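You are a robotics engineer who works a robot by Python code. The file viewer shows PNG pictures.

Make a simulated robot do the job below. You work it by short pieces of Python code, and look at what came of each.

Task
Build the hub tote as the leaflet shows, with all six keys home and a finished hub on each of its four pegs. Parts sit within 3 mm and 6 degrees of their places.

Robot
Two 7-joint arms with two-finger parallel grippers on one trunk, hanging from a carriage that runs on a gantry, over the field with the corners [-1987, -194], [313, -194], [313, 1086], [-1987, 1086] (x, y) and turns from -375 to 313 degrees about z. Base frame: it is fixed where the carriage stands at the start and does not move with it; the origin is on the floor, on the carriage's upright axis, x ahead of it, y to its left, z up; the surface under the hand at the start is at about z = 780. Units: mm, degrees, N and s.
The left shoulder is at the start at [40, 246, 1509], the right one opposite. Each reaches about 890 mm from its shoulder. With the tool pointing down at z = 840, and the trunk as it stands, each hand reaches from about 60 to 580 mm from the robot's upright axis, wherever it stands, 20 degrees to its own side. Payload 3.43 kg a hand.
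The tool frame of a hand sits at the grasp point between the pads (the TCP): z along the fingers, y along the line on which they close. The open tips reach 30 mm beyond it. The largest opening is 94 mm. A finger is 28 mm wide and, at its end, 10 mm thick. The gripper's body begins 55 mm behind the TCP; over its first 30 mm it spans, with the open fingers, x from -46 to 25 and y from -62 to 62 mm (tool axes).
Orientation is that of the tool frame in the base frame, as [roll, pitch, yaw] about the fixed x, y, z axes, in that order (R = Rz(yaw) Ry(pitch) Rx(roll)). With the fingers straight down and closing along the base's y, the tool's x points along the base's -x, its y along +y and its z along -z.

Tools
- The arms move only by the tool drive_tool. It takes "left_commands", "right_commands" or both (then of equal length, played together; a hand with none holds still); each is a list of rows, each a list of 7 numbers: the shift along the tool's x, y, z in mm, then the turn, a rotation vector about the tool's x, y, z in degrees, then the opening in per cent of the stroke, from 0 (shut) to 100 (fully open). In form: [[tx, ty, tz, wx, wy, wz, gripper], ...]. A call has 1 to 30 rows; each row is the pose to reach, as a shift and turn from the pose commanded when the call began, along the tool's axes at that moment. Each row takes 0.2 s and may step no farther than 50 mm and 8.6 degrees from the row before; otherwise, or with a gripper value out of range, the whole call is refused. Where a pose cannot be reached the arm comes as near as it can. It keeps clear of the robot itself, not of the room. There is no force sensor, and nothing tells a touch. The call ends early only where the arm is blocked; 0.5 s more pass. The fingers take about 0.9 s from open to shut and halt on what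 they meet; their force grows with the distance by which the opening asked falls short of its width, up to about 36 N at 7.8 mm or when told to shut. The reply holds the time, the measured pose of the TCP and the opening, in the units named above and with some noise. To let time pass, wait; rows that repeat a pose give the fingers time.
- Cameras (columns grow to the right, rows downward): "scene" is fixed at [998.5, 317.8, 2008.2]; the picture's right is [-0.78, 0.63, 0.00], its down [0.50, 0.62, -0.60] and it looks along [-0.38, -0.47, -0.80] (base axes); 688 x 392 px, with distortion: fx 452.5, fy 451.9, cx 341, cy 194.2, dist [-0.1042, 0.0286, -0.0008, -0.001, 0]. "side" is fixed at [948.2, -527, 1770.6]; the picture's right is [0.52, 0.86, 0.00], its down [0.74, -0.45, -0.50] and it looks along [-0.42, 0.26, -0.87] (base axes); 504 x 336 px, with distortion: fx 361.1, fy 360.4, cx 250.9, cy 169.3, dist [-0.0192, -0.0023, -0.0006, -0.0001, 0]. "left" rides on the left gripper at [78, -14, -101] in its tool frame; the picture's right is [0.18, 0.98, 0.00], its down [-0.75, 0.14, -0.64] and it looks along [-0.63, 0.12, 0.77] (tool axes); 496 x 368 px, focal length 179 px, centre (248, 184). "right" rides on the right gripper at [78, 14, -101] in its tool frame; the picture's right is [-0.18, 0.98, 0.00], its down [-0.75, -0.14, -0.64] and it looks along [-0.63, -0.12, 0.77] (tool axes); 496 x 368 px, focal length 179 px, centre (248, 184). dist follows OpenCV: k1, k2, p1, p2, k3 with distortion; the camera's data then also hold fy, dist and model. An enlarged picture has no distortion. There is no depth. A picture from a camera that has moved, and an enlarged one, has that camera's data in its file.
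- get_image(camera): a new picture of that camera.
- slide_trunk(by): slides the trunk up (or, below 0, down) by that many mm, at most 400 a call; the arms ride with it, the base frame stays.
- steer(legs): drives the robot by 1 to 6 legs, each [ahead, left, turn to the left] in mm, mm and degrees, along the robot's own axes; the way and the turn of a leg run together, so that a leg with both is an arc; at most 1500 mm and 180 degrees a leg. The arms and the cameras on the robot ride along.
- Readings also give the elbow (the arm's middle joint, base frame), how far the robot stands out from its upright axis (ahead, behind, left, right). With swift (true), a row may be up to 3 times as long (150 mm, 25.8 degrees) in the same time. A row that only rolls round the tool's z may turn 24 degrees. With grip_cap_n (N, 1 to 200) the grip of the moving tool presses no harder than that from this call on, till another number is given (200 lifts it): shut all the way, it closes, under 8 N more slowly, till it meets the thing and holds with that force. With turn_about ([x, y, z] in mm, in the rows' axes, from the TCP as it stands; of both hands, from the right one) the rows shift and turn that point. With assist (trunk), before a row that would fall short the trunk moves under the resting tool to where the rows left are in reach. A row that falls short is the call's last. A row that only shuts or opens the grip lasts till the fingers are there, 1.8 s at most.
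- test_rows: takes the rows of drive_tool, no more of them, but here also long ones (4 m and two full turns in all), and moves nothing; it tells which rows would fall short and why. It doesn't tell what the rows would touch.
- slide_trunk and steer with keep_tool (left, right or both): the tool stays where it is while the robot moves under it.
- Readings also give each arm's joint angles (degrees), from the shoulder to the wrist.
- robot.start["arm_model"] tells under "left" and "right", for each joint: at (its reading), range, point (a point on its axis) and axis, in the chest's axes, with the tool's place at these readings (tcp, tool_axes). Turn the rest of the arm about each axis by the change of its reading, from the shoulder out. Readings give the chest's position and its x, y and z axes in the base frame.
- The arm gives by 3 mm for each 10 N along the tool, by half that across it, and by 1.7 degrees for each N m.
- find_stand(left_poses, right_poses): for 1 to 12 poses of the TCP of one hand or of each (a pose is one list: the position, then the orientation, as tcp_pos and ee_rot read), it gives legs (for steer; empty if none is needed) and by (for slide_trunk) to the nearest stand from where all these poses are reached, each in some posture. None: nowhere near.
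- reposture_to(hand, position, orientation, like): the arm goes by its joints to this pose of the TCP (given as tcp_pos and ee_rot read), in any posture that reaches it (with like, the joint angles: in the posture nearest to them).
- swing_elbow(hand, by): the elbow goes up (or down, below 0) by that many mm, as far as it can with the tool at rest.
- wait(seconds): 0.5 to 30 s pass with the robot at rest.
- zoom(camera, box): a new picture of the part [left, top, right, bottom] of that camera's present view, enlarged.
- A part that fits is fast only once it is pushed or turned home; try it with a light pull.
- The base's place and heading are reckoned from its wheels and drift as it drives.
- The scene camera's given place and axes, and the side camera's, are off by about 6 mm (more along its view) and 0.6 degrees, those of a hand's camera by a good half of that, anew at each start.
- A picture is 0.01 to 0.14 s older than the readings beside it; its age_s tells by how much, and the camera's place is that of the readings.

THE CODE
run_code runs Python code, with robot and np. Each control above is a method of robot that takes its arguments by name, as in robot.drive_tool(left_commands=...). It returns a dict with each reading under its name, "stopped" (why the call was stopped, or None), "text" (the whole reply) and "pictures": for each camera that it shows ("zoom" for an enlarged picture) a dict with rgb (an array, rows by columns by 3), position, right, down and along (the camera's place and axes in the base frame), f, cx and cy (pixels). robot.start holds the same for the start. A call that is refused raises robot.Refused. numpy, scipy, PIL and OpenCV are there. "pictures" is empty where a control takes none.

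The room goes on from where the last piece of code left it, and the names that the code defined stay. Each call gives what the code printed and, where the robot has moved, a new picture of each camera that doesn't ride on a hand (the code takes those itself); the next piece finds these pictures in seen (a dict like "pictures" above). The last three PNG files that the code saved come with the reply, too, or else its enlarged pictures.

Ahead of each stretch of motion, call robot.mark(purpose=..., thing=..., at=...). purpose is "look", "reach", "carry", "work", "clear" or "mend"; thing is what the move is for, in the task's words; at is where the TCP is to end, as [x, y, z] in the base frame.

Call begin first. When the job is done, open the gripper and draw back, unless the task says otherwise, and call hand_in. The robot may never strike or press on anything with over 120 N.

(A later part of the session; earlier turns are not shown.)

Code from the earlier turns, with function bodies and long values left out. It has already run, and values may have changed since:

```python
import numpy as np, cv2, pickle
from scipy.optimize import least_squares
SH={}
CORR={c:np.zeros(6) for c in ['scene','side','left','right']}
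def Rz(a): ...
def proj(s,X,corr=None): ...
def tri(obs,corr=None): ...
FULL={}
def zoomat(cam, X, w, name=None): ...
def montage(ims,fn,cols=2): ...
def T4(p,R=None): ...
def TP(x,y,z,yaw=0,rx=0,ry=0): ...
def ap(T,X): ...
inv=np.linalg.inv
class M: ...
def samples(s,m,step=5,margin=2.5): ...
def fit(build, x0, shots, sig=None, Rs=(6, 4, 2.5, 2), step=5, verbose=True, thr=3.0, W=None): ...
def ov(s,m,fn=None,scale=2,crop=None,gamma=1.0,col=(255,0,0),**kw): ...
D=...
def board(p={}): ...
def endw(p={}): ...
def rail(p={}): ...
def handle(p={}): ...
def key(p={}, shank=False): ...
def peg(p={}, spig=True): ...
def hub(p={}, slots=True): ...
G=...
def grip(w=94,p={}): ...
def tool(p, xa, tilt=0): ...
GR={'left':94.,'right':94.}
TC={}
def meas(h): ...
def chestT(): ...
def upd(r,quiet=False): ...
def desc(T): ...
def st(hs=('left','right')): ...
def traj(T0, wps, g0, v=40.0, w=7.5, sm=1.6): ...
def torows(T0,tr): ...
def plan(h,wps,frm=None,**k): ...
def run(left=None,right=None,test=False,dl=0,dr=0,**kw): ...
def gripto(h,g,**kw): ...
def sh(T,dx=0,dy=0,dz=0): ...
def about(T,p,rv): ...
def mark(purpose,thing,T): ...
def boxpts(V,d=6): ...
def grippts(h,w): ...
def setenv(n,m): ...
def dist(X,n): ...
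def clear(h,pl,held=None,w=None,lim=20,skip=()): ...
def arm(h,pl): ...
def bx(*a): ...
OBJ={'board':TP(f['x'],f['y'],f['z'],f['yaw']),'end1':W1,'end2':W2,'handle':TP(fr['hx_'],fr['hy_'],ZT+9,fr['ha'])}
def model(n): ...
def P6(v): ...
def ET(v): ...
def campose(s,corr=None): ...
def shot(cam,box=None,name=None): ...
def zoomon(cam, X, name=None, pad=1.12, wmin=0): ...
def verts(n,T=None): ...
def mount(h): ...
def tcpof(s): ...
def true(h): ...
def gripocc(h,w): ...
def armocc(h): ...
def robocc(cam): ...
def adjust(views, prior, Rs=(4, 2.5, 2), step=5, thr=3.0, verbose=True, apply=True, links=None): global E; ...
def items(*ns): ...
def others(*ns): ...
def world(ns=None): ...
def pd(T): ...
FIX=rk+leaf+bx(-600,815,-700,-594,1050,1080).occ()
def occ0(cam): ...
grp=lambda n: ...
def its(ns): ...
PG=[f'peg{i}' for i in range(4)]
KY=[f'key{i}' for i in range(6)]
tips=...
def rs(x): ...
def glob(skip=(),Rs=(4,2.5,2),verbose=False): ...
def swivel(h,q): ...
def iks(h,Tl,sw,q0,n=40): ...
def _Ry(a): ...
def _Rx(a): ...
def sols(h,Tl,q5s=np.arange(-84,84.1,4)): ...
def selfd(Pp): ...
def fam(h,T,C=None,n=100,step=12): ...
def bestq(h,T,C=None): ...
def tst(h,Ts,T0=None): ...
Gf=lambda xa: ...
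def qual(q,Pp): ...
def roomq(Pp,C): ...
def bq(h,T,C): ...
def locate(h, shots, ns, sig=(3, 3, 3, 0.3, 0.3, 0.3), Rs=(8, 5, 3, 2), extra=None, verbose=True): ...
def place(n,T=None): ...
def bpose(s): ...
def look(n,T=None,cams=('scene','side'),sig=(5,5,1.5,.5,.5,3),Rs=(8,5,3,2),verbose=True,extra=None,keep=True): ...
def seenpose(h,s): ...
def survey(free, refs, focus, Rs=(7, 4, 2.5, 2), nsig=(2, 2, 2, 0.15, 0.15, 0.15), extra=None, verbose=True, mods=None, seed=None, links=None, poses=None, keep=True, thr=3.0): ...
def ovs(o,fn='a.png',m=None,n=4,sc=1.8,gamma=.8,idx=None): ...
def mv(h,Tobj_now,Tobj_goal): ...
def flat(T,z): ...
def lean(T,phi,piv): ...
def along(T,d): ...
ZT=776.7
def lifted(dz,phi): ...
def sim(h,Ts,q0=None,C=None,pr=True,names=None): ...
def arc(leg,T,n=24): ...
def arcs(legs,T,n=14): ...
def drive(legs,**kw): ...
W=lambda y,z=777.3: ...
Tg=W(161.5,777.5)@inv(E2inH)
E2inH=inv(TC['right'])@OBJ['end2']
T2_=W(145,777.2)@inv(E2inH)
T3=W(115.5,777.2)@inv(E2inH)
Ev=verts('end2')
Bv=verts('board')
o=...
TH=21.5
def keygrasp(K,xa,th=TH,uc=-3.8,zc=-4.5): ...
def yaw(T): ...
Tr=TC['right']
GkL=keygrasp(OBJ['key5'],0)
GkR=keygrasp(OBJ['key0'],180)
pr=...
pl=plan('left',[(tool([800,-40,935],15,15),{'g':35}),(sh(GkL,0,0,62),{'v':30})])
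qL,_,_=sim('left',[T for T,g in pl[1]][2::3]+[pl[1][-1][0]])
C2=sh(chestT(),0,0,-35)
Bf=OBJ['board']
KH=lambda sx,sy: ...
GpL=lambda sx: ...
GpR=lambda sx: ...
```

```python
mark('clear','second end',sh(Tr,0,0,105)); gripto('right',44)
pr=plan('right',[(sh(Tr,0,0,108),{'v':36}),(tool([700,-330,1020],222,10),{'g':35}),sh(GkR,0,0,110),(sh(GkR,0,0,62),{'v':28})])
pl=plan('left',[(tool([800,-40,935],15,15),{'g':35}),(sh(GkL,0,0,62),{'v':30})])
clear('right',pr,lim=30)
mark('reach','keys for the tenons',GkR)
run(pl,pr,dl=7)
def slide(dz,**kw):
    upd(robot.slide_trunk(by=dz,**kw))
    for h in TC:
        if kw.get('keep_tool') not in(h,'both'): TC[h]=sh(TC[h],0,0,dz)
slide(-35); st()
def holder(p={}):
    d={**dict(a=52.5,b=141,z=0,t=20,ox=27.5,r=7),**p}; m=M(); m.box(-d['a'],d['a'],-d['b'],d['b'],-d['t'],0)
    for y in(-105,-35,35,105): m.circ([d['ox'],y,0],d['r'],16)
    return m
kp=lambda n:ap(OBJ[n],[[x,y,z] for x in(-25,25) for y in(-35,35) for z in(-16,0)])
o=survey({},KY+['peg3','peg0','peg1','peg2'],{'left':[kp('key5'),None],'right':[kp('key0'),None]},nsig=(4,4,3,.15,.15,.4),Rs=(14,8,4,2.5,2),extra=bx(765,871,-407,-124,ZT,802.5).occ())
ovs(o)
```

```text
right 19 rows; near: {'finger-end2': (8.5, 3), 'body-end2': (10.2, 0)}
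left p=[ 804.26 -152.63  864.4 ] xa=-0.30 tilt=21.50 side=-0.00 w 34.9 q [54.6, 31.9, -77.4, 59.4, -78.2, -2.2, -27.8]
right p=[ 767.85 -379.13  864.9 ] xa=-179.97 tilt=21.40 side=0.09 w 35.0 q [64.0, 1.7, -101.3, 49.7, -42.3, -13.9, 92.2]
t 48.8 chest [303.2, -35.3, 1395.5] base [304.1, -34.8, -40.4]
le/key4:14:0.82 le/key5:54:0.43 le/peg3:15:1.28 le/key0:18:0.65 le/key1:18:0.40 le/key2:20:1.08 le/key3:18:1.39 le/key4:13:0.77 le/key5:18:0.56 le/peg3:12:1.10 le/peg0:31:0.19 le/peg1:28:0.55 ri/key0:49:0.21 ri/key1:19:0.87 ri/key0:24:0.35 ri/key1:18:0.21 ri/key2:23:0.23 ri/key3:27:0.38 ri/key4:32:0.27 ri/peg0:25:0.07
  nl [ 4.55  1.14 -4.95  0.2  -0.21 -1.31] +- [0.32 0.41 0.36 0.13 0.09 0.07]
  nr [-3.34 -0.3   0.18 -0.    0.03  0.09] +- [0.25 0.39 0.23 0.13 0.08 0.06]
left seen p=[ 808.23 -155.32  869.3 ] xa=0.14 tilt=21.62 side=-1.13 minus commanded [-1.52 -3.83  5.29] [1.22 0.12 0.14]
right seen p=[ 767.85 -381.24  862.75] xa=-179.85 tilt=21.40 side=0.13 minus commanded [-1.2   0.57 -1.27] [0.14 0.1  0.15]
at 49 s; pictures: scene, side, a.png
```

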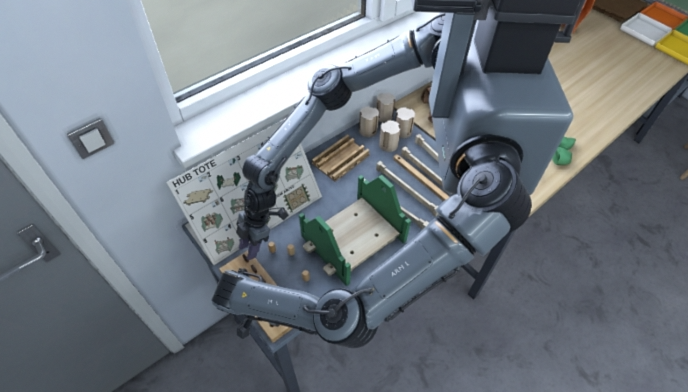

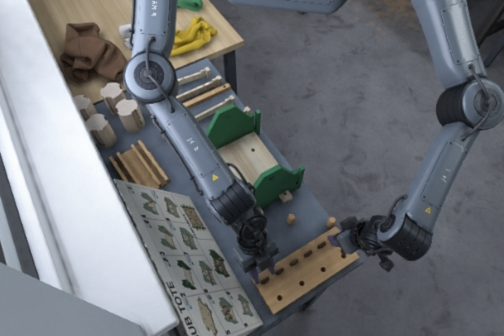

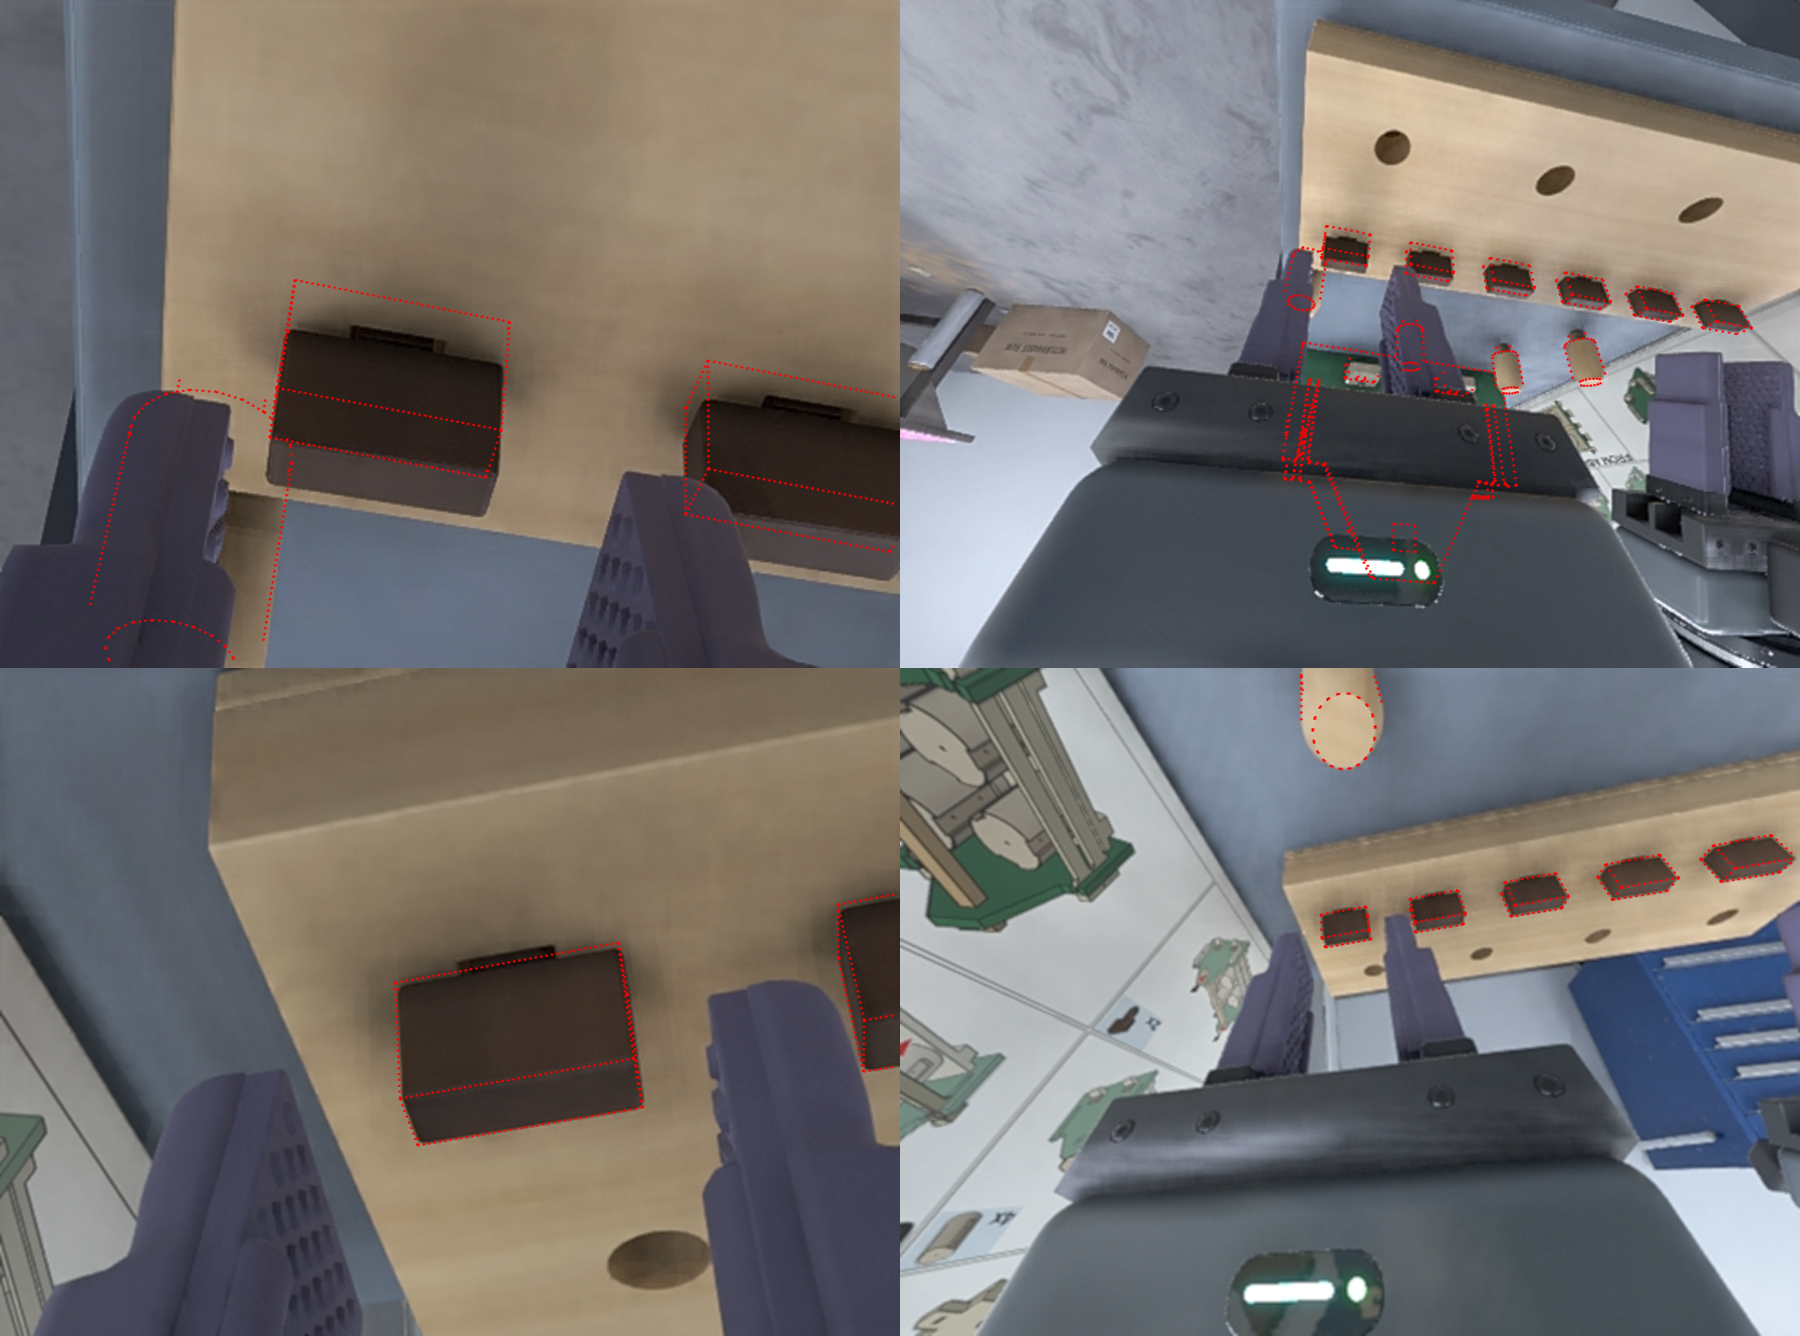

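```python
HD=dict(a=52.5,b=141,t=20,ox=27.5,r=7)
def holder(p={}):
    d={**HD,**p}; m=M(); m.box(-d['a'],d['a'],-d['b'],d['b'],-26,0,False); m.loop([[x*d['a'],y*d['b'],0] for x,y in((1,1),(1,-1),(-1,-1),(-1,1))])
    for y in(-105,-35,35,105): m.circ([d['ox'],y,0],d['r'],16)
    return m
kocc=world(KY+PG).occ()
fo=fit(lambda p:holder(p).tf(TP(p['x'],p['y'],p['z'],p['yaw']))+kocc,dict(x=817.3,y=-266.5,z=802.8,yaw=0,a=52.5,b=141,ox=27.5,r=7),['sk','dk','sk1','sk2','dk1','dk2'],Rs=(5,3,2))
HD.update({k:fo[k] for k in('a','b','ox','r')})
def model(n): return {'boa':board,'end':endw,'han':handle,'rai':rail,'peg':peg,'hub':hub,'key':key,'hol':holder}[n[:3]]()
place('holder',TP(fo['x'],fo['y'],fo['z'],fo['yaw']))
o=survey({},['holder','peg0','peg1','end2'],{'left':[None],'right':[None]},nsig=(4,4,3,.15,.15,.4),Rs=(7,5,3,2))
o=survey({},KY+['holder','peg0','peg1'],{'left':[kp('key5'),None],'right':[kp('key0'),None]},nsig=(1,1,1,.15,.15,.2),Rs=(3,2.5,2),seed=o)
ovs(o)
```

```text
n [235, 218, 202, 248, 173, 185] med|r| 0.12 x=816.98(0.02) y=-266.74(0.03) z=802.73(0.08) yaw=-0.17(0.01) a=52.52(0.02) b=140.16(0.04) ox=27.52(0.06) r=7.08(0.04)
le/holder:127:0.17 le/peg0:19:0.57 le/peg1:22:0.62 le/end2:35:0.36 ri/holder:178:0.25 ri/peg0:25:0.31
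  nl [ 1.08 -3.13  5.42  0.06  0.15  0.24] +- [0.41 0.58 0.35 0.12 0.11 0.12]
  nr [-2.92  0.03  0.31  0.09 -0.1  -0.04] +- [0.24 0.45 0.35 0.12 0.08 0.07]
left seen p=[ 800.66 -153.37  861.  ] xa=-0.29 tilt=21.54 side=0.29 minus commanded [-9.09 -1.88 -3.02] [-0.31  0.04 -0.29]
right seen p=[ 768.03 -381.13  862.82] xa=-179.89 tilt=21.28 side=-0.02 minus commanded [-1.02  0.69 -1.2 ] [-0.02  0.22  0.11]
le/key4:7:0.84 le/key5:7:0.70 le/holder:63:0.17 le/key0:13:1.14 le/key1:13:0.53 le/key2:13:1.24 le/key3:11:1.16 le/key4:11:0.99 le/key5:17:0.64 le/holder:127:0.15 le/peg0:19:0.93 le/peg1:22:0.91 ri/key0:100:0.24 ri/key1:16:1.13 ri/holder:138:0.10 ri/key0:24:0.30 ri/key1:18:0.34 ri/key2:22:0.26 ri/key3:27:0.34 ri/key4:30:0.28 ri/holder:177:0.26 ri/peg0:25:0.21
  nl [-0.13 -0.54  0.61  0.02  0.01  0.  ] +- [0.25 0.39 0.19 0.12 0.07 0.07]
  nr [-0.18  0.22 -0.1   0.09 -0.01  0.05] +- [0.16 0.21 0.11 0.06 0.05 0.03]
left seen p=[ 800.39 -153.25  860.2 ] xa=-0.29 tilt=21.52 side=0.29 minus commanded [-9.36 -1.75 -3.82] [-0.32  0.02 -0.29]
right seen p=[ 767.93 -381.32  862.89] xa=-179.92 tilt=21.19 side=0.03 minus commanded [-1.12  0.5  -1.13] [0.03 0.31 0.08]
at 49 s; pictures: a.png
```

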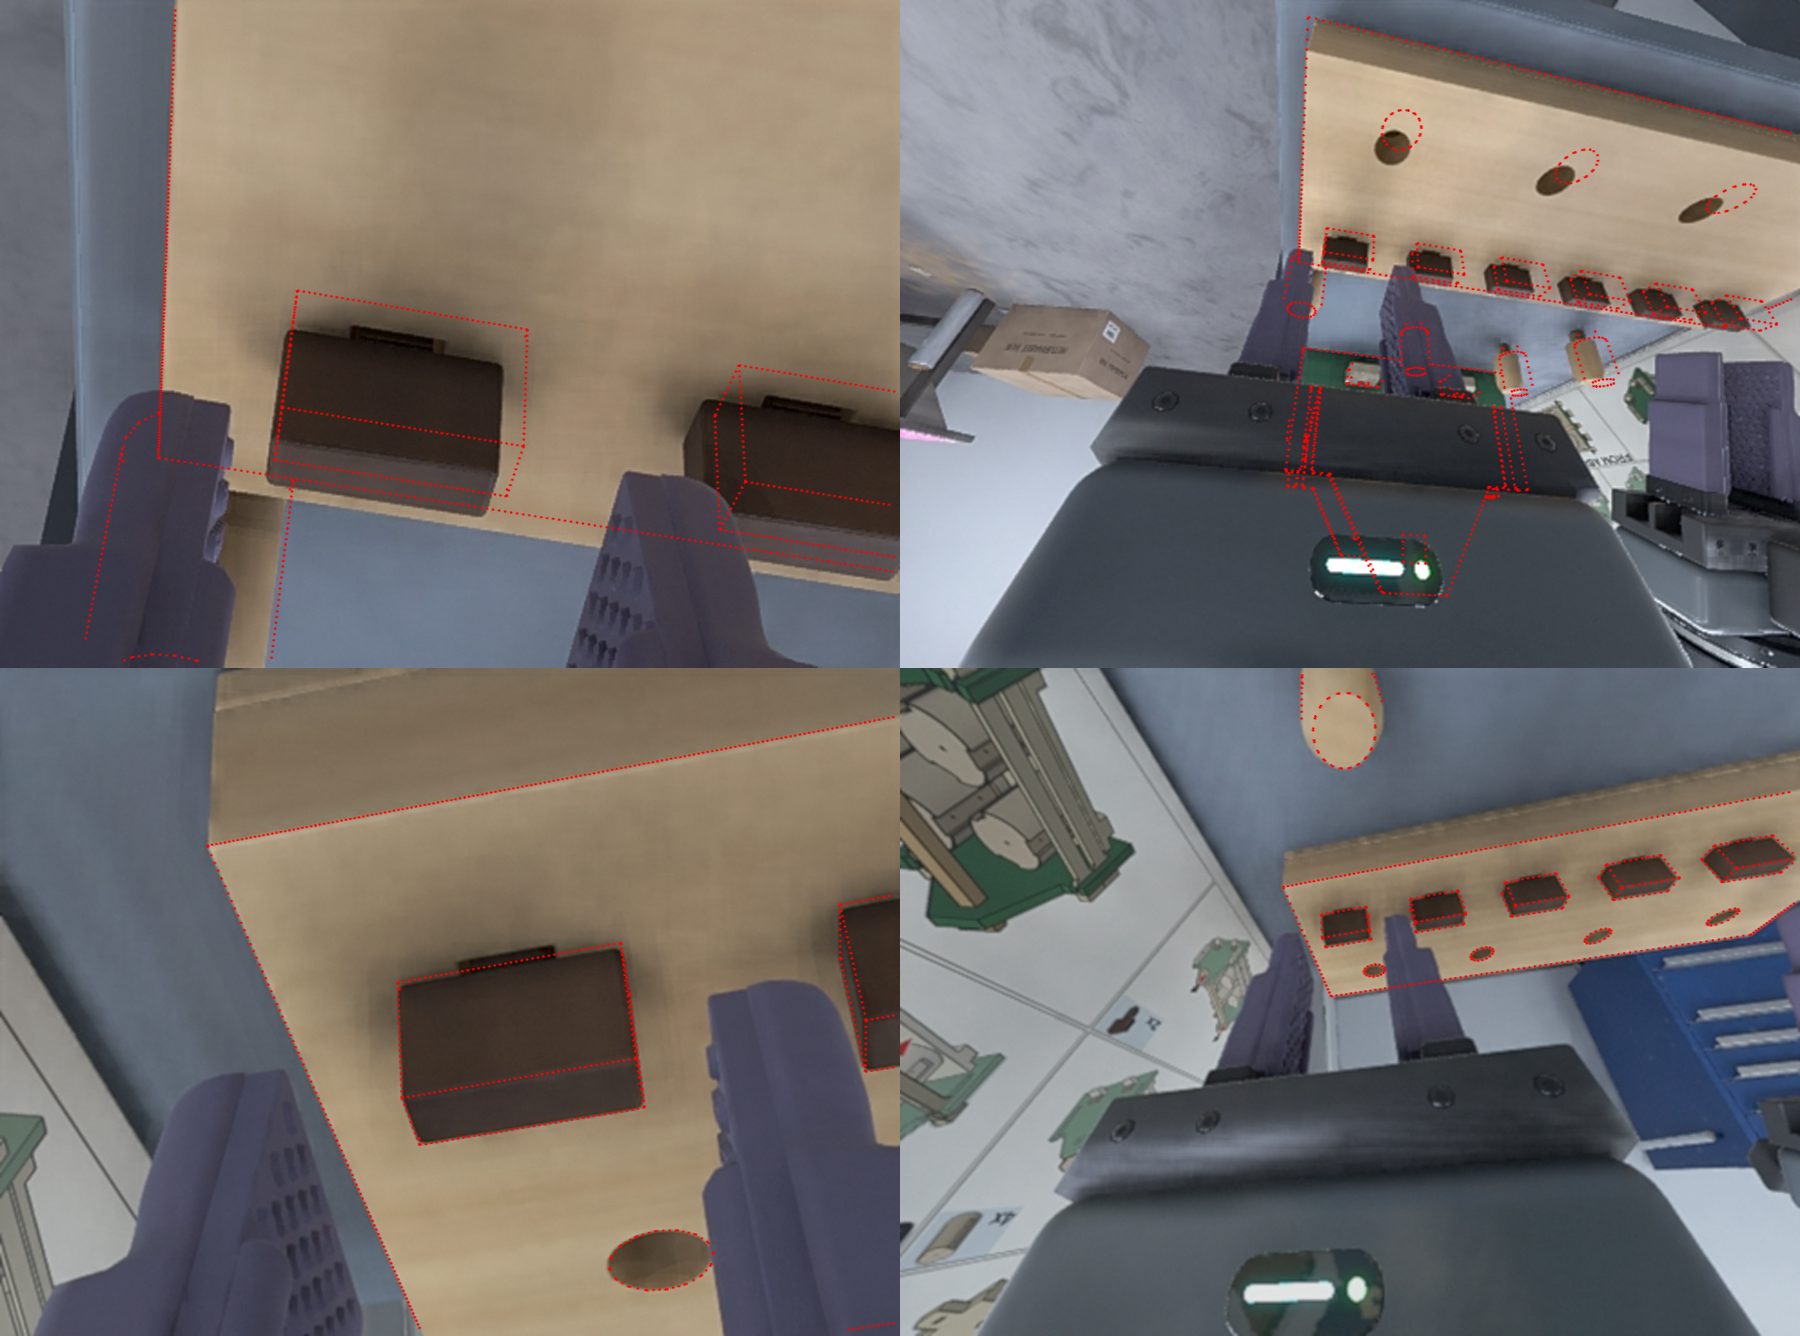

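```python
def coarse(h,ns,T0=None,rng=9,stp=1.5):
    T0=TC[h] if T0 is None else T0; true(h); s=FULL[h]; m=world(ns); m.S=m.S+(FIX+robocc(h)+others(*ns)).S
    I,T=samples(s,m,4); Eg=m.segs(campose(s)[0]); X=Eg[I,0]*(1-T[:,None])+Eg[I,1]*T[:,None]; dX=Eg[I,1]-Eg[I,0]
    im=cv2.GaussianBlur(s['rgb'].astype(np.float32),(0,0),1.0); gx=cv2.Sobel(im,-1,1,0)/8; gy=cv2.Sobel(im,-1,0,1)/8
    z=dict(s); z['cam']='_'; Tc=T0@mount(h)@P6(CORR[h]); z['pos'],z['R']=Tc[:3,3],Tc[:3,:3]; cz={'_':np.zeros(6)}
    u=proj(z,X,cz); d=proj(z,X+dX*1e-3,cz)-u; d/=np.linalg.norm(d,axis=1)[:,None]; best=(-1,None); g=np.arange(-rng,rng+.1,stp); H,W=im.shape[:2]
    for a in g:
        for b in g:
            sft=np.array([[a,b,c] for c in g]); u=proj(z,X[None]-sft[:,None],cz).astype(int); ui=np.clip(u[...,0],0,W-1); vi=np.clip(u[...,1],0,H-1)
            v=np.linalg.norm(gx[vi,ui]*-d[None,:,1:2]+gy[vi,ui]*d[None,:,0:1],axis=2); sc=np.minimum(v,14).mean(1); j=sc.argmax()
            if sc[j]>best[0]: best=(sc[j],sft[j])
    print(h,'coarse',best); return T4(best[1])@T0
sd={'left':coarse('left',KY+['holder','peg0','peg1']),'right':o['right']}
o=survey({},KY+['holder','peg0','peg1'],{'left':[kp('key5'),None],'right':[kp('key0'),None]},nsig=(2,2,2,.2,.2,.3),Rs=(5,3,2.5,2),seed=sd)
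ovs(o,n=2)
```

```text
left coarse (np.float64(12.960696391848089), array([ 0. , -3. ,  1.5]))
le/key4:73:0.64 le/key5:124:0.56 le/holder:105:0.11 le/key0:18:0.31 le/key1:19:0.34 le/key2:21:0.45 le/key3:21:0.38 le/key4:19:0.32 le/key5:22:0.22 le/holder:168:0.08 le/peg0:30:0.12 le/peg1:28:0.12 ri/key0:98:0.26 ri/key1:16:1.21 ri/holder:138:0.08 ri/key0:24:0.29 ri/key1:18:0.31 ri/key2:22:0.27 ri/key3:27:0.38 ri/key4:31:0.32 ri/holder:177:0.25 ri/peg0:25:0.18
  nl [ 0.26 -0.9   0.05 -0.07 -0.26  0.18] +- [0.19 0.21 0.12 0.06 0.06 0.03]
  nr [ 0.02  0.1  -0.02  0.03 -0.    0.  ] +- [0.17 0.22 0.12 0.07 0.05 0.03]
left seen p=[ 810.   -154.09  864.87] xa=-0.31 tilt=21.58 side=0.04 minus commanded [ 0.25 -2.59  0.85] [-0.05  0.08 -0.31]
right seen p=[ 767.92 -381.31  862.93] xa=-179.92 tilt=21.16 side=0.03 minus commanded [-1.13  0.5  -1.09] [0.03 0.34 0.08]
at 49 s; pictures: a.png
```

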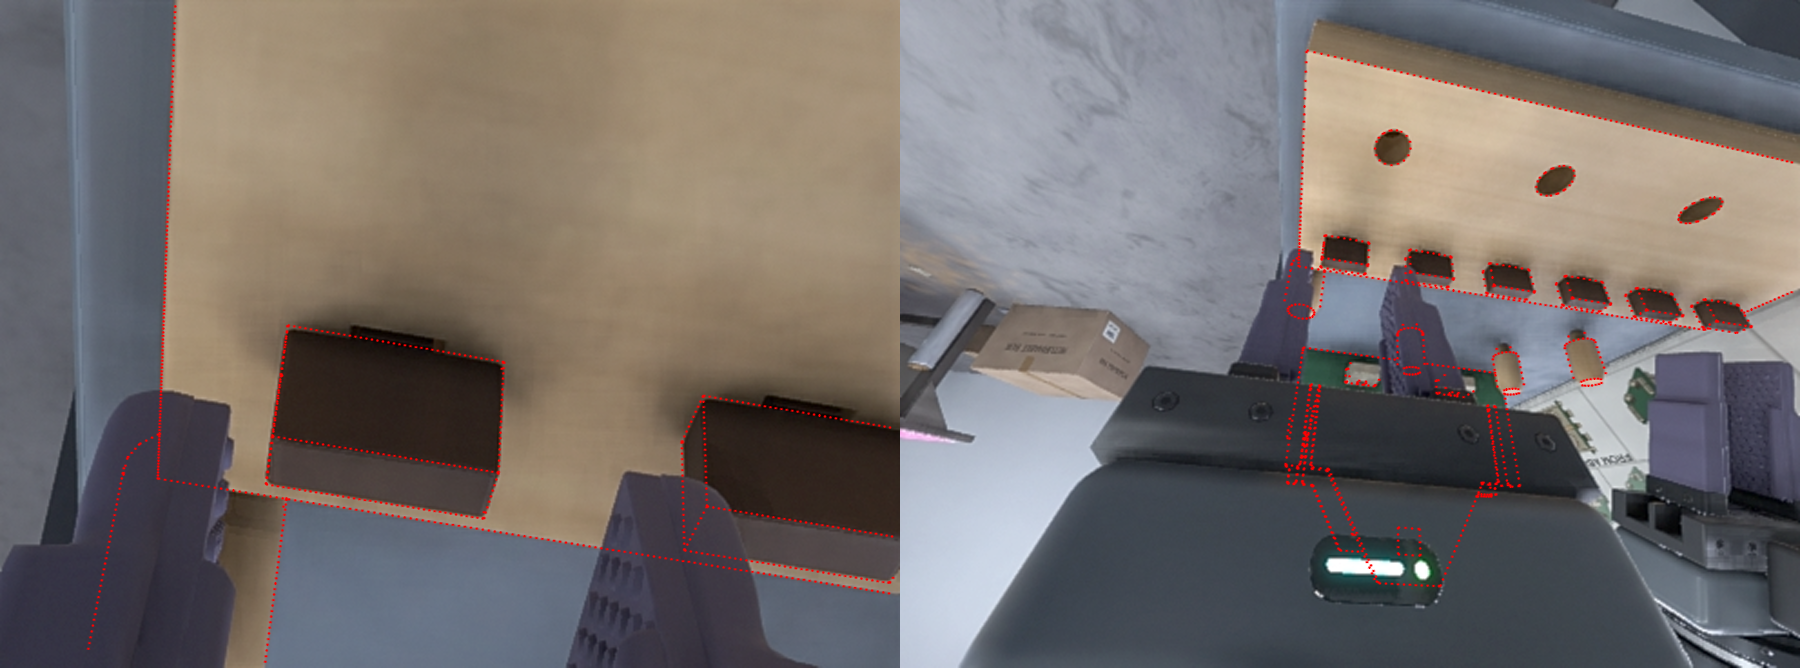

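```python
TC.update(left=o['left'],right=o['right'])
pl=plan('left',[(sh(GkL,0,0,16),{'v':12}),(GkL,{'v':9})],sm=1); pr=plan('right',[(sh(GkR,0,0,16),{'v':12}),(GkR,{'v':9})],sm=1)
run(pl,pr)
def both(gl,gr,**kw): upd(robot.drive_tool(left_commands=[[0,0,0,0,0,0,gl/.94]],right_commands=[[0,0,0,0,0,0,gr/.94]],**kw)); GR.update(left=gl,right=gr)
both(0,0); st()
o=survey({},KY+['holder','peg0','peg1'],{'left':[kp('key5'),None],'right':[kp('key0'),None]},nsig=(1.5,1.5,1.5,.2,.2,.3),Rs=(5,3,2.5,2),seed=TC,verbose=False)
a=[ov(o['views'][i],world(),None,1.8,gamma=.7) for i in(0,2)]
mark('carry','keys to the tenons',GpR(1))
run(plan('left',[(sh(GkL,0,0,22),{'v':11}),(sh(GkL,0,0,48),{'v':20})],sm=1),plan('right',[(sh(GkR,0,0,22),{'v':11}),(sh(GkR,0,0,48),{'v':20})],sm=1)); st()
KinH={'left':inv(GkL)@OBJ['key5'],'right':inv(GkR)@OBJ['key0']}
for h in TC:
    T=true(h); zoomon(h,ap(T@KinH[h],[[0,-20,5],[0,20,5],[0,-20,-45],[0,20,-45]]),'k'+h); a.append(ov('k'+h,key({},True).tf(T@KinH[h]),None,1.8,gamma=.55))
montage(a,'a.png')
```

```text
left p=[ 807.36 -150.63  839.9 ] xa=0.16 tilt=21.80 side=-0.09 w 22.6 q [56.8, 30.0, -86.8, 55.3, -72.1, 4.2, -27.7]
right p=[ 768.35 -379.73  839.5 ] xa=-179.78 tilt=21.60 side=0.52 w 22.7 q [61.5, -1.4, -102.5, 42.4, -39.1, -11.0, 89.3]
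t 50.9 chest [303.4, -35.2, 1395.3] base [304.0, -34.8, -40.4]
left seen p=[ 810.67 -151.64  838.85] xa=0.10 tilt=21.71 side=-0.08 minus commanded [ 0.92 -0.14  1.83] [0.09 0.21 0.1 ]
right seen p=[ 768.38 -381.82  838.29] xa=179.84 tilt=21.37 side=0.25 minus commanded [-0.67  0.    1.28] [ 0.27  0.13 -0.16]
left p=[ 805.26 -150.03  885.7 ] xa=0.20 tilt=21.70 side=0.00 w 22.6 q [63.3, 35.3, -92.1, 67.4, -72.2, 7.4, -19.4]
right p=[ 767.85 -381.53  886.8 ] xa=-179.78 tilt=21.60 side=0.52 w 22.7 q [65.7, 3.8, -99.5, 54.1, -44.6, -15.2, 93.7]
t 52.4 chest [304.7, -35.7, 1394.1] base [304.0, -34.8, -40.4]
at 52 s; pictures: scene, side, a.png
```

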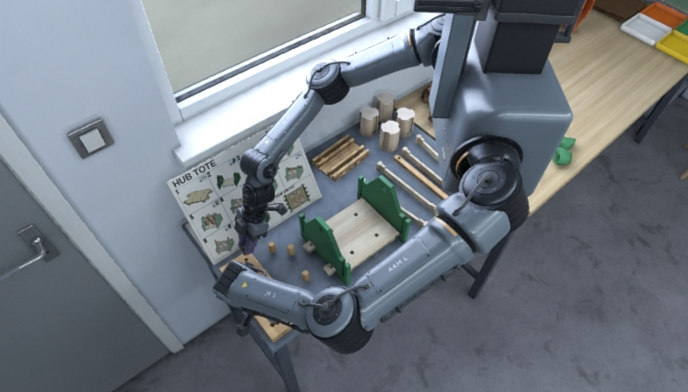

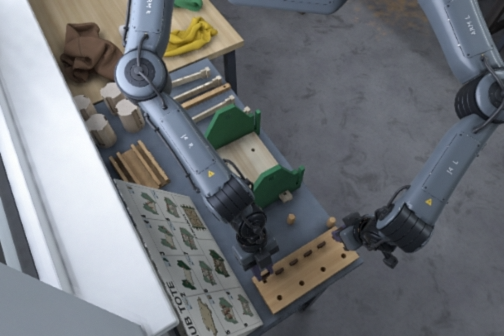

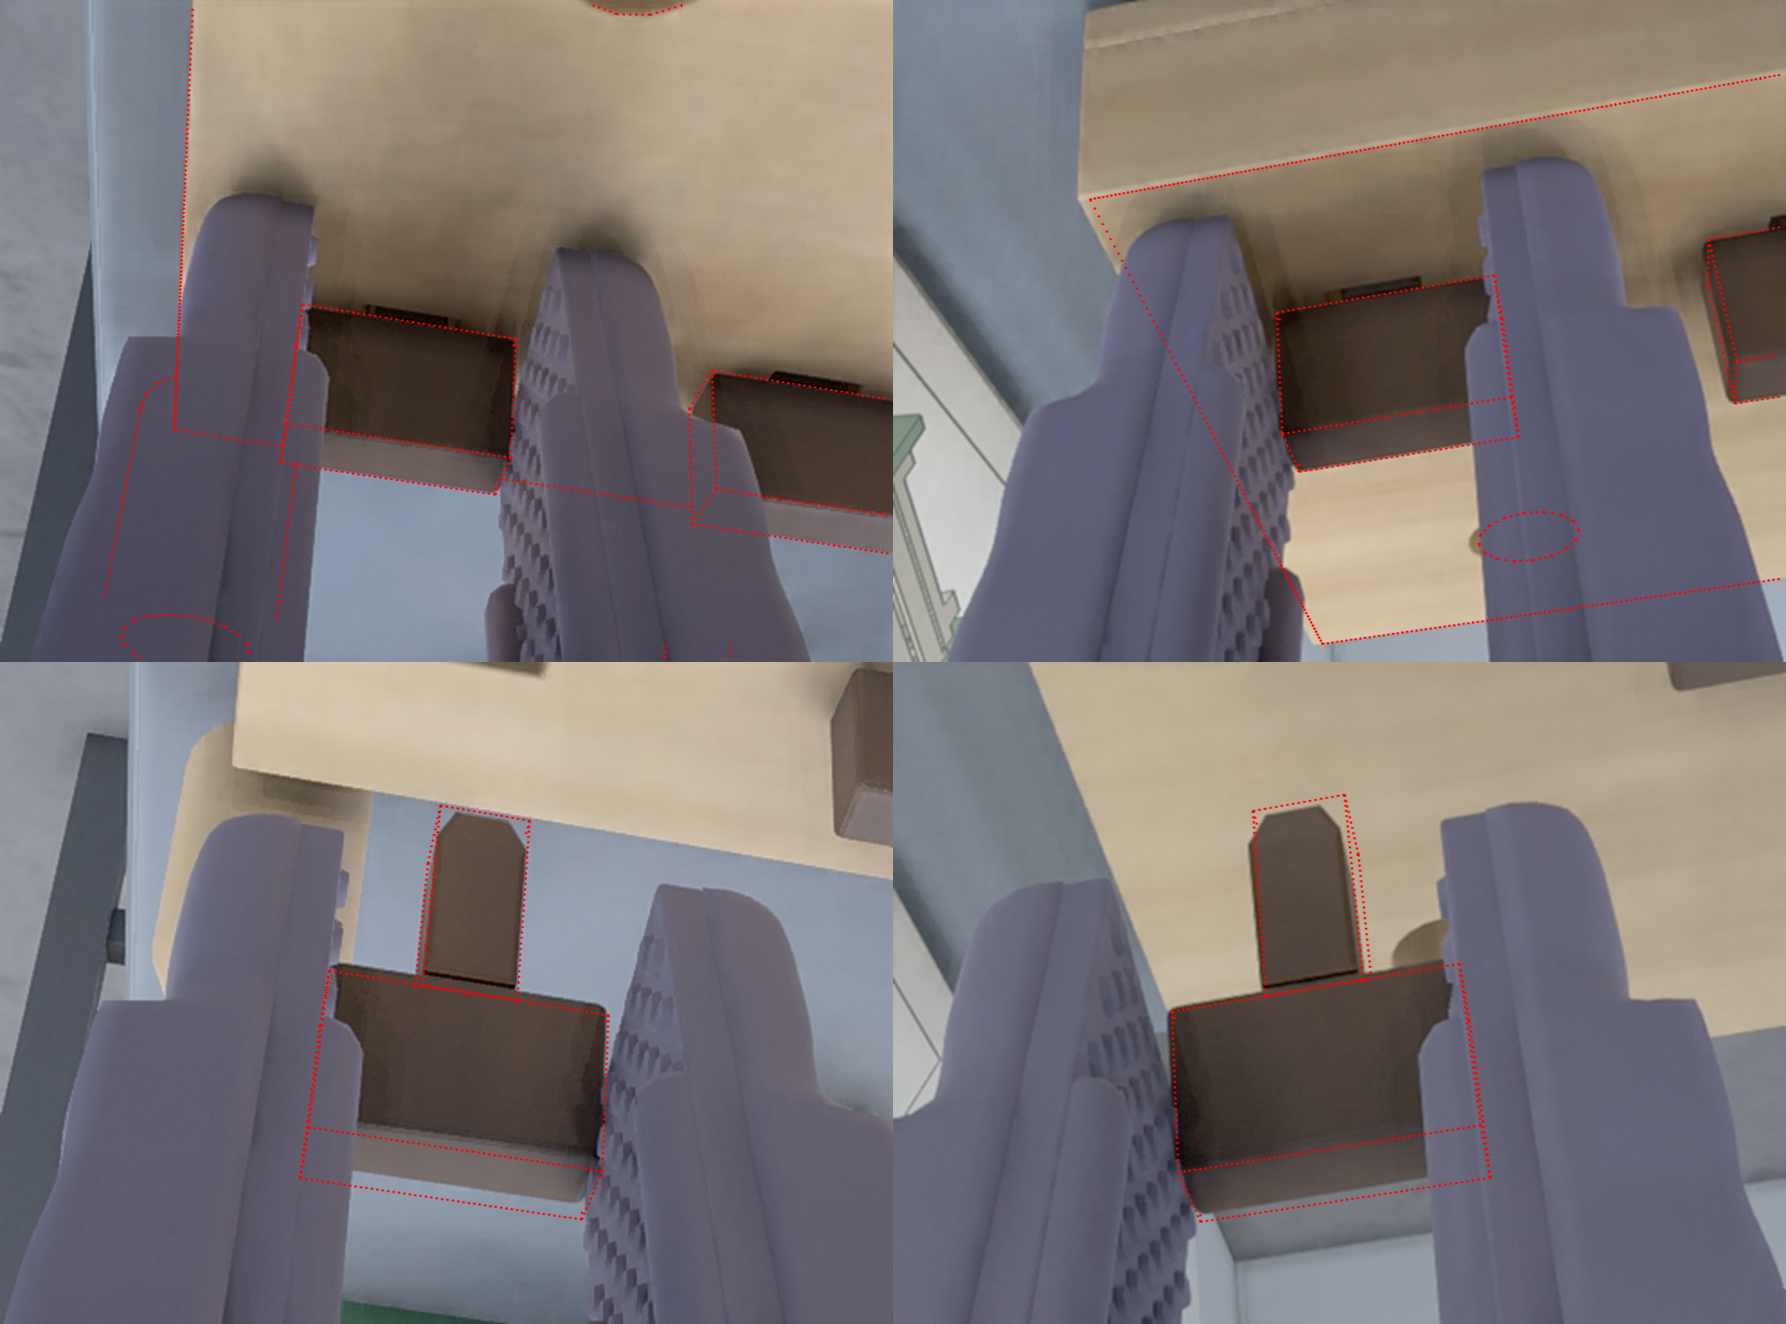

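```python
D.update(Kw=11.85,Kt=3.85,Kh=15.7,Ks=4,Kst=4,KL=19,Kc=4,Kci=1.5)
def key(p={},shank=True):
    d={**D,**p}; m=M(); m.box(-d['Kt'],d['Kt'],-d['Kw'],d['Kw'],-d['Kh'],0)
    if shank:
        a,b=d['Kst'],d['Ks']; z0=-d['Kh']; z1=z0-d['KL']+d['Kc']; z2=z0-d['KL']; c=d['Kci']; Q=((1,1),(1,-1),(-1,-1),(-1,1))
        m.S.append(np.array([[i*a,j*b,z] for i,j in Q for z in(z0,z1)]+[[i*(a-c),j*(b-c),z2] for i,j in Q],float))
        for i,j in Q: m.loop([[i*a,j*b,z0],[i*a,j*b,z1],[i*(a-c),j*(b-c),z2]],False)
        m.loop([[i*(a-c),j*(b-c),z2] for i,j in Q])
    return m
OBJ['key5']=TC['left']@KinH['left']; OBJ['key0']=TC['right']@KinH['right']
o=survey({},KY[1:5]+['holder','peg0','peg1'],{'left':[None],'right':[None]},nsig=(1.5,1.5,1.5,.2,.2,.3),Rs=(4,3,2.5,2),seed=TC,verbose=False)
ims=[]
for n in('key5','key0'):
    for c in('side','scene'): zoomon(c,verts(n),c+n); u=proj(SH[c+n],ap(OBJ[n],[0,0,-15])); ims.append(ov(c+n,key().tf(OBJ[n]),None,4,crop=(u[0]-100,u[1]-75,u[0]+100,u[1]+75),gamma=.6))
montage(ims,'a.png')
```

```text
left seen p=[ 810.51 -150.86  884.73] xa=0.06 tilt=21.64 side=-0.04 minus commanded [ 0.77  0.64 -0.28] [0.05 0.14 0.06]
right seen p=[ 769.35 -381.63  885.22] xa=179.93 tilt=21.37 side=0.23 minus commanded [0.3  0.19 0.2 ] [ 0.24  0.13 -0.07]
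at 52 s; pictures: a.png
```

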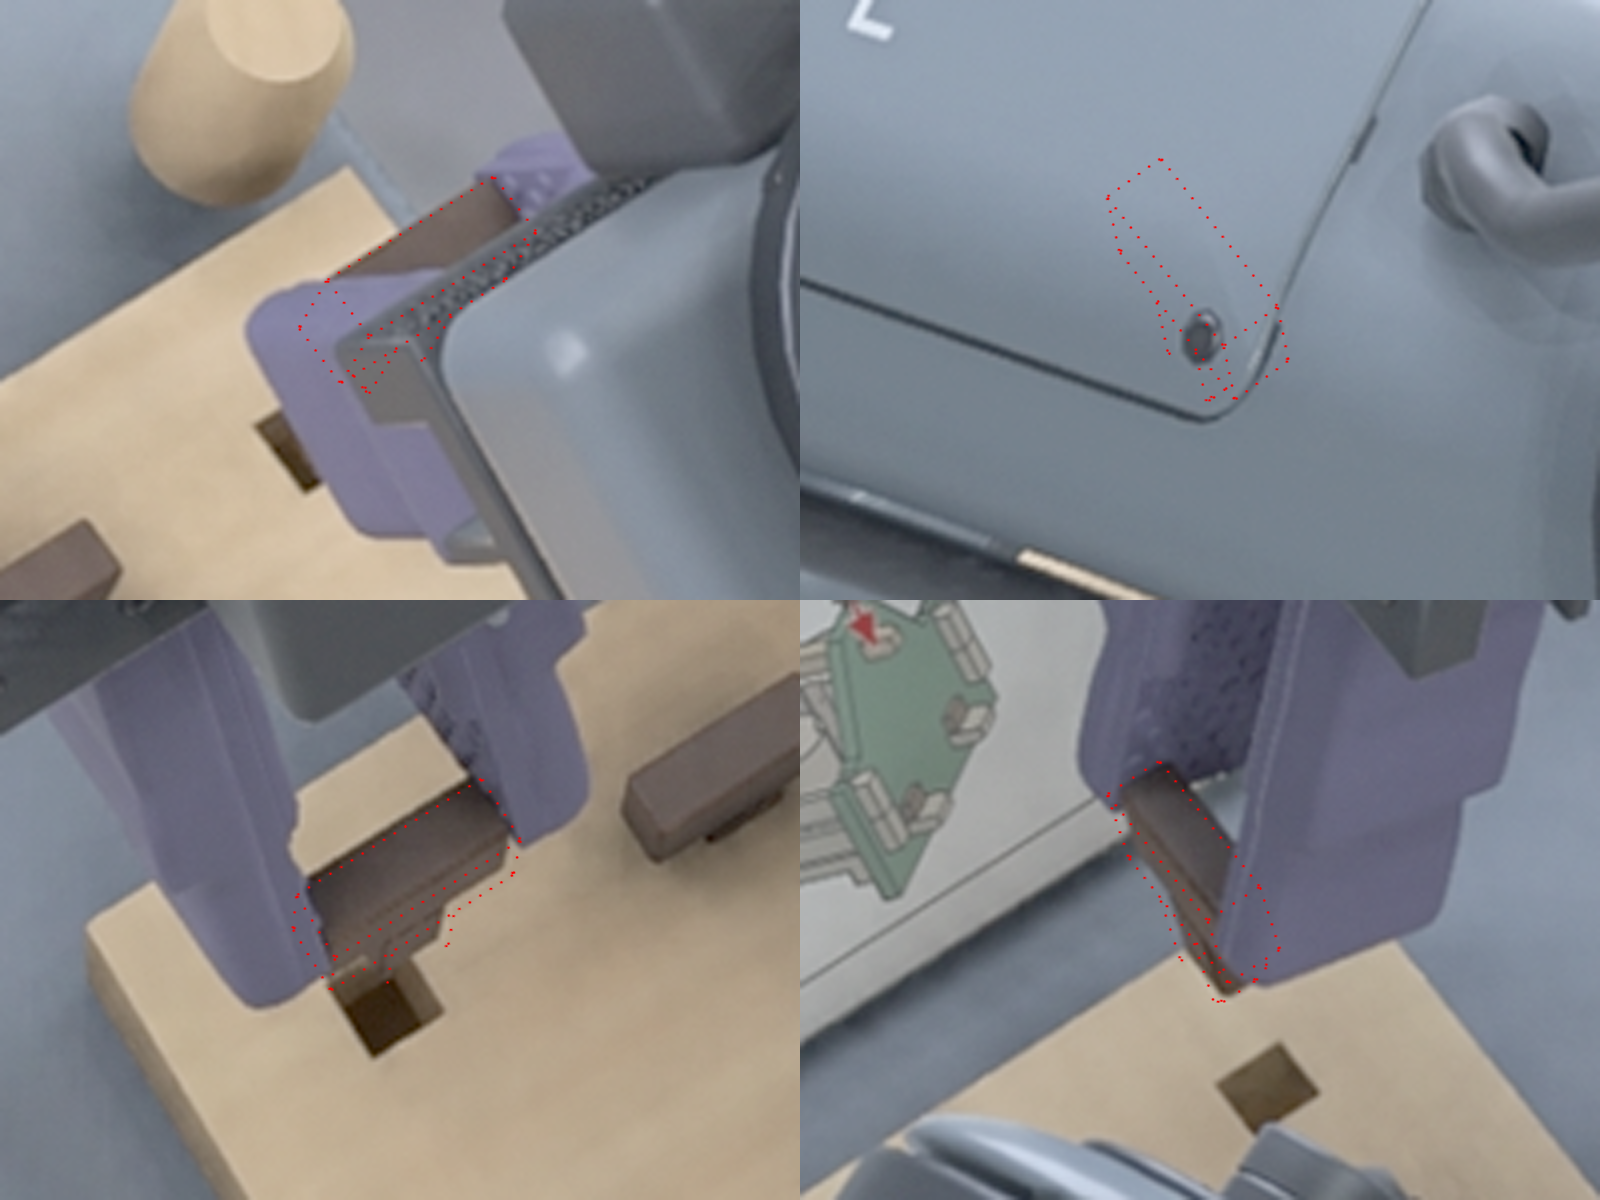

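```python
Tr=o['right']; Tl=o['left']
def pan(n,obj,uv,pn):
    u=proj(SH[n],ap(OBJ[obj],[0,0,-15])); return (n,np.array([int(u[0]-100),int(u[1]-75)])+(np.array(uv)-np.array(pn))/4)
X1=tri([pan('sidekey0','key0',(330,979),(0,600)),pan('scenekey0','key0',(1113,809),(800,600))]); X2=tri([pan('sidekey0','key0',(523,847),(0,600)),pan('scenekey0','key0',(1224,972),(800,600))])
for X in(X1,X2): print(X,ap(inv(Tr),X[0]))
s1=zoomat('side',ap(Tr,[0,0,-20]),84,'gs1'); s2=zoomat('scene',ap(Tr,[0,0,-20]),115,'gs2'); s3=zoomat('side',ap(Tl,[0,0,-20]),84,'gs3')
G.update(tx0=-13.75,tx1=13.75,rx=22,ry=47.5)
montage([ov('gs1',grip(24).tf(Tr),None,1.8,gamma=.6),ov('gs2',grip(24).tf(Tr),None,1.8,gamma=.6,crop=(100,0,600,389)),ov('gs3',grip(24).tf(Tl),None,1.8,gamma=.6)],'a.png')
```

```text
(array([ 793.07, -394.55,  861.39]), [0.53, 0.53]) [-13.44 -13.    30.79]
(array([ 792.64, -368.45,  856.51]), [0.75, 0.75]) [-11.19  13.08  35.27]
at 52 s; pictures: a.png
```

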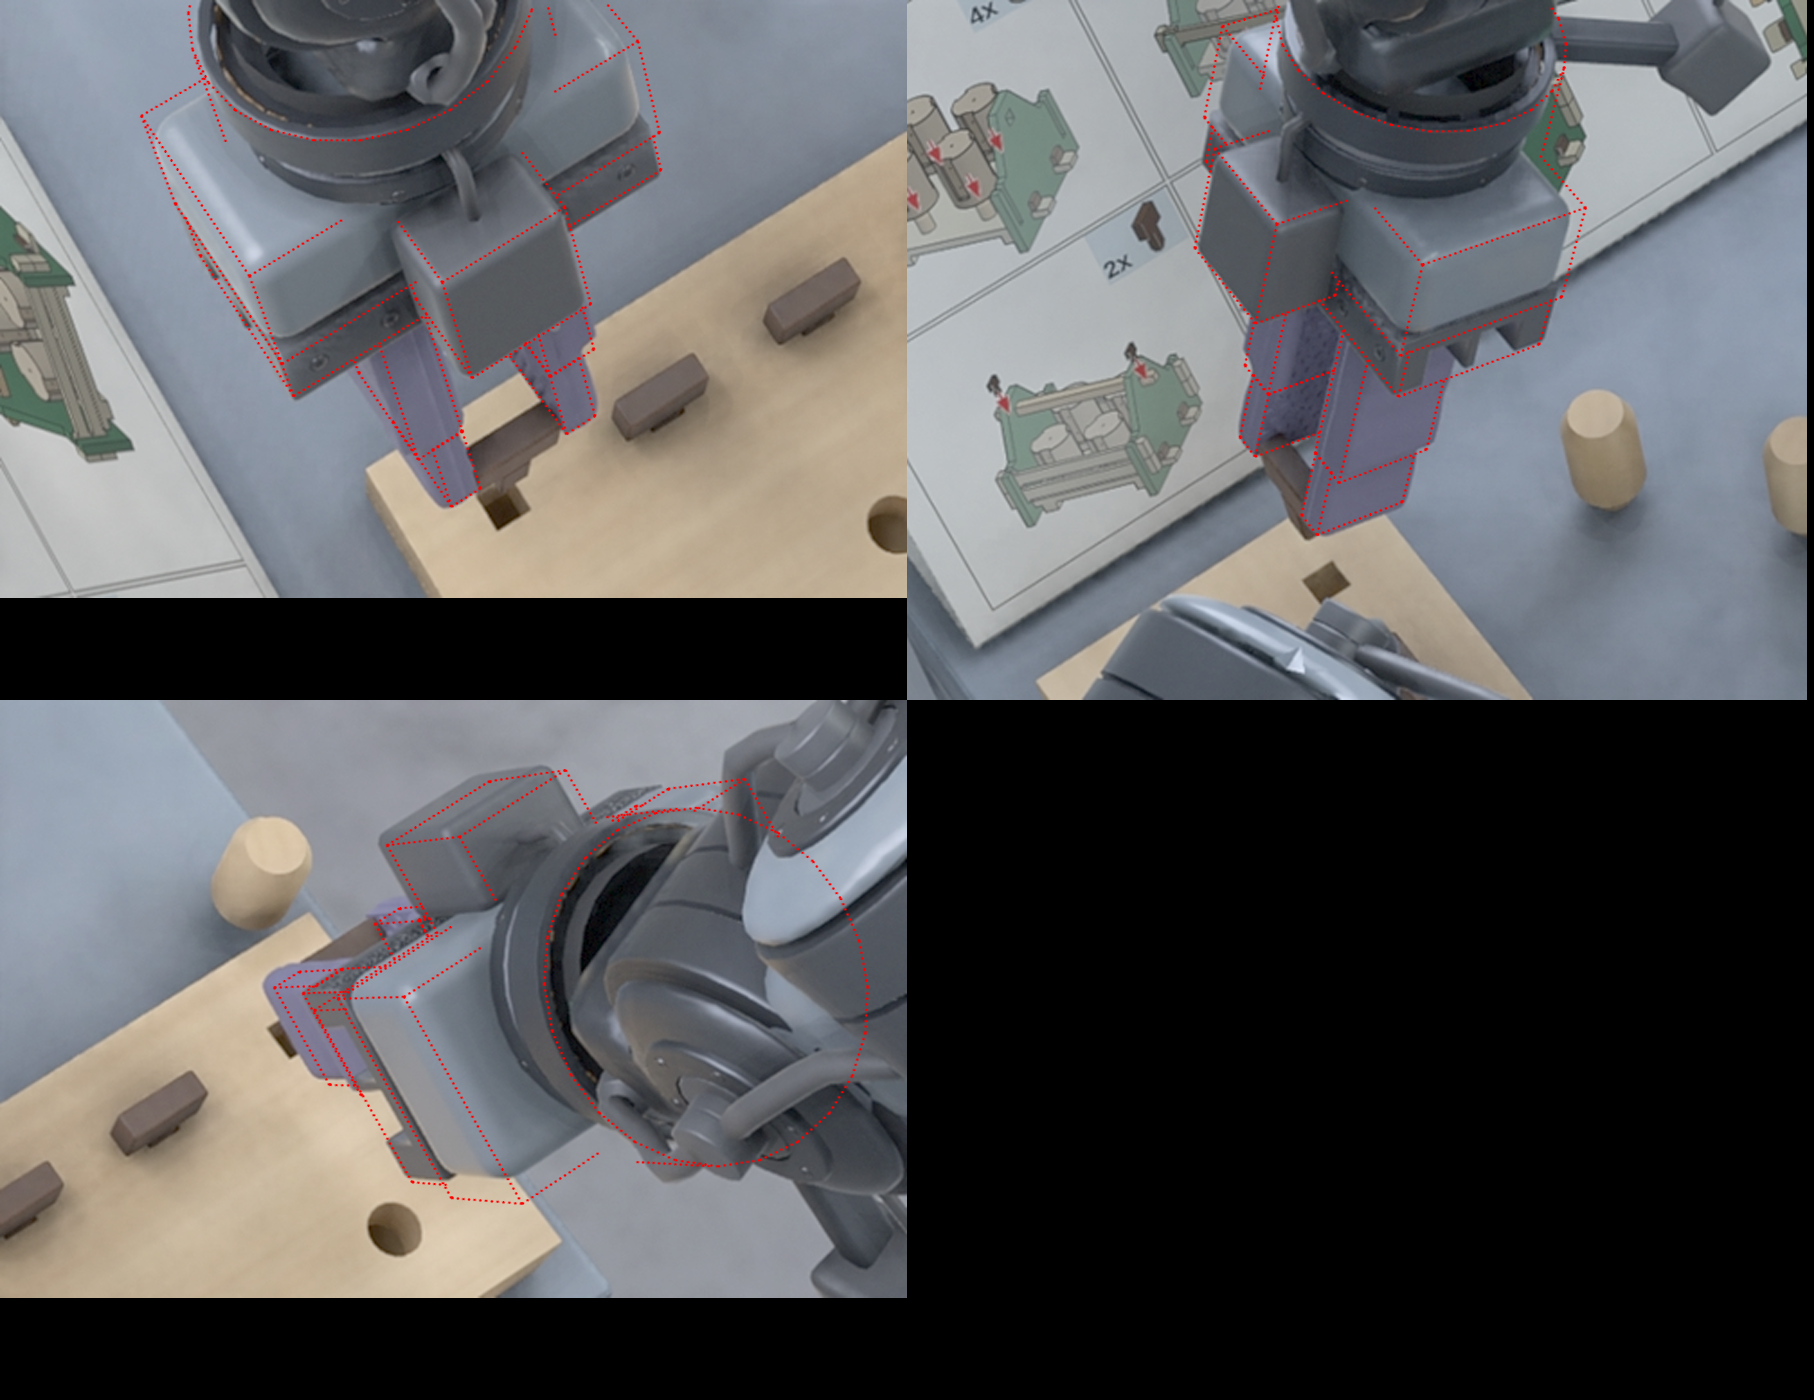

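```python
obs=[]
for n,(a,b) in tips.items():
    k=-1 if '-' in n else 1; obs+=[(n,1,k,94.1,a),(n,-1,k,94.1,b)]
obs+=[('kleft',1,-1,22.6,(343,830-662)),('kleft',1,1,22.6,(660,884-662)),('kright',1,-1,22.7,(1111-893,880-662)),('kright',1,1,22.7,(1441-893,821-662))]
def rs(x):
    r=[]; corr={k:v.copy() for k,v in CORR.items()}; corr['left'][:3]=x[:3]; corr['right'][:3]=x[3:6]
    for n,sx,k,w,uv in obs:
        s=dict(SH[n]); s['nz']=np.zeros(6); r+=list((proj(s,ap(tcpof(s),[sx*x[6],k*(w/2+x[7]),30]),corr)-np.array(uv)/1.8))
    return np.r_[r,(x[6]-13.75)/0.5]
oo=least_squares(rs,np.r_[CORR['left'][:3],CORR['right'][:3],14,0]); print(oo.x,np.round(oo.fun,1),np.sqrt(np.diag(np.linalg.inv(oo.jac.T@oo.jac)))); print(CORR)
```

```text
[ 0.9   0.63 -2.95  1.19 -0.9   4.32 13.75  1.  ] [ 0.   1.   0.   1.1  0.9 -0.9 -0.1 -1.  -0.3  0.3  1.4  1.7  0.3  1.1 -0.1 -2.3  0.1  0.4 -0.9 -0.8 -1.2 -0.7  0.1  0.  -0. ] [0.06 0.09 0.4  0.06 0.08 0.37 0.06 0.09]
{'scene': array([-1.36,  0.77,  1.73,  0.73,  0.49,  0.17]), 'side': array([ 1.31, -0.79, -3.95, -0.03,  0.32,  0.28]), 'left': array([ 0.55, -0.28,  0.94,  0.23, -0.29,  0.32]), 'right': array([ 1.26, -0.97,  5.54,  0.11,  0.24,  0.11])}
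at 52 s; pictures: none, as the robot has not moved
```

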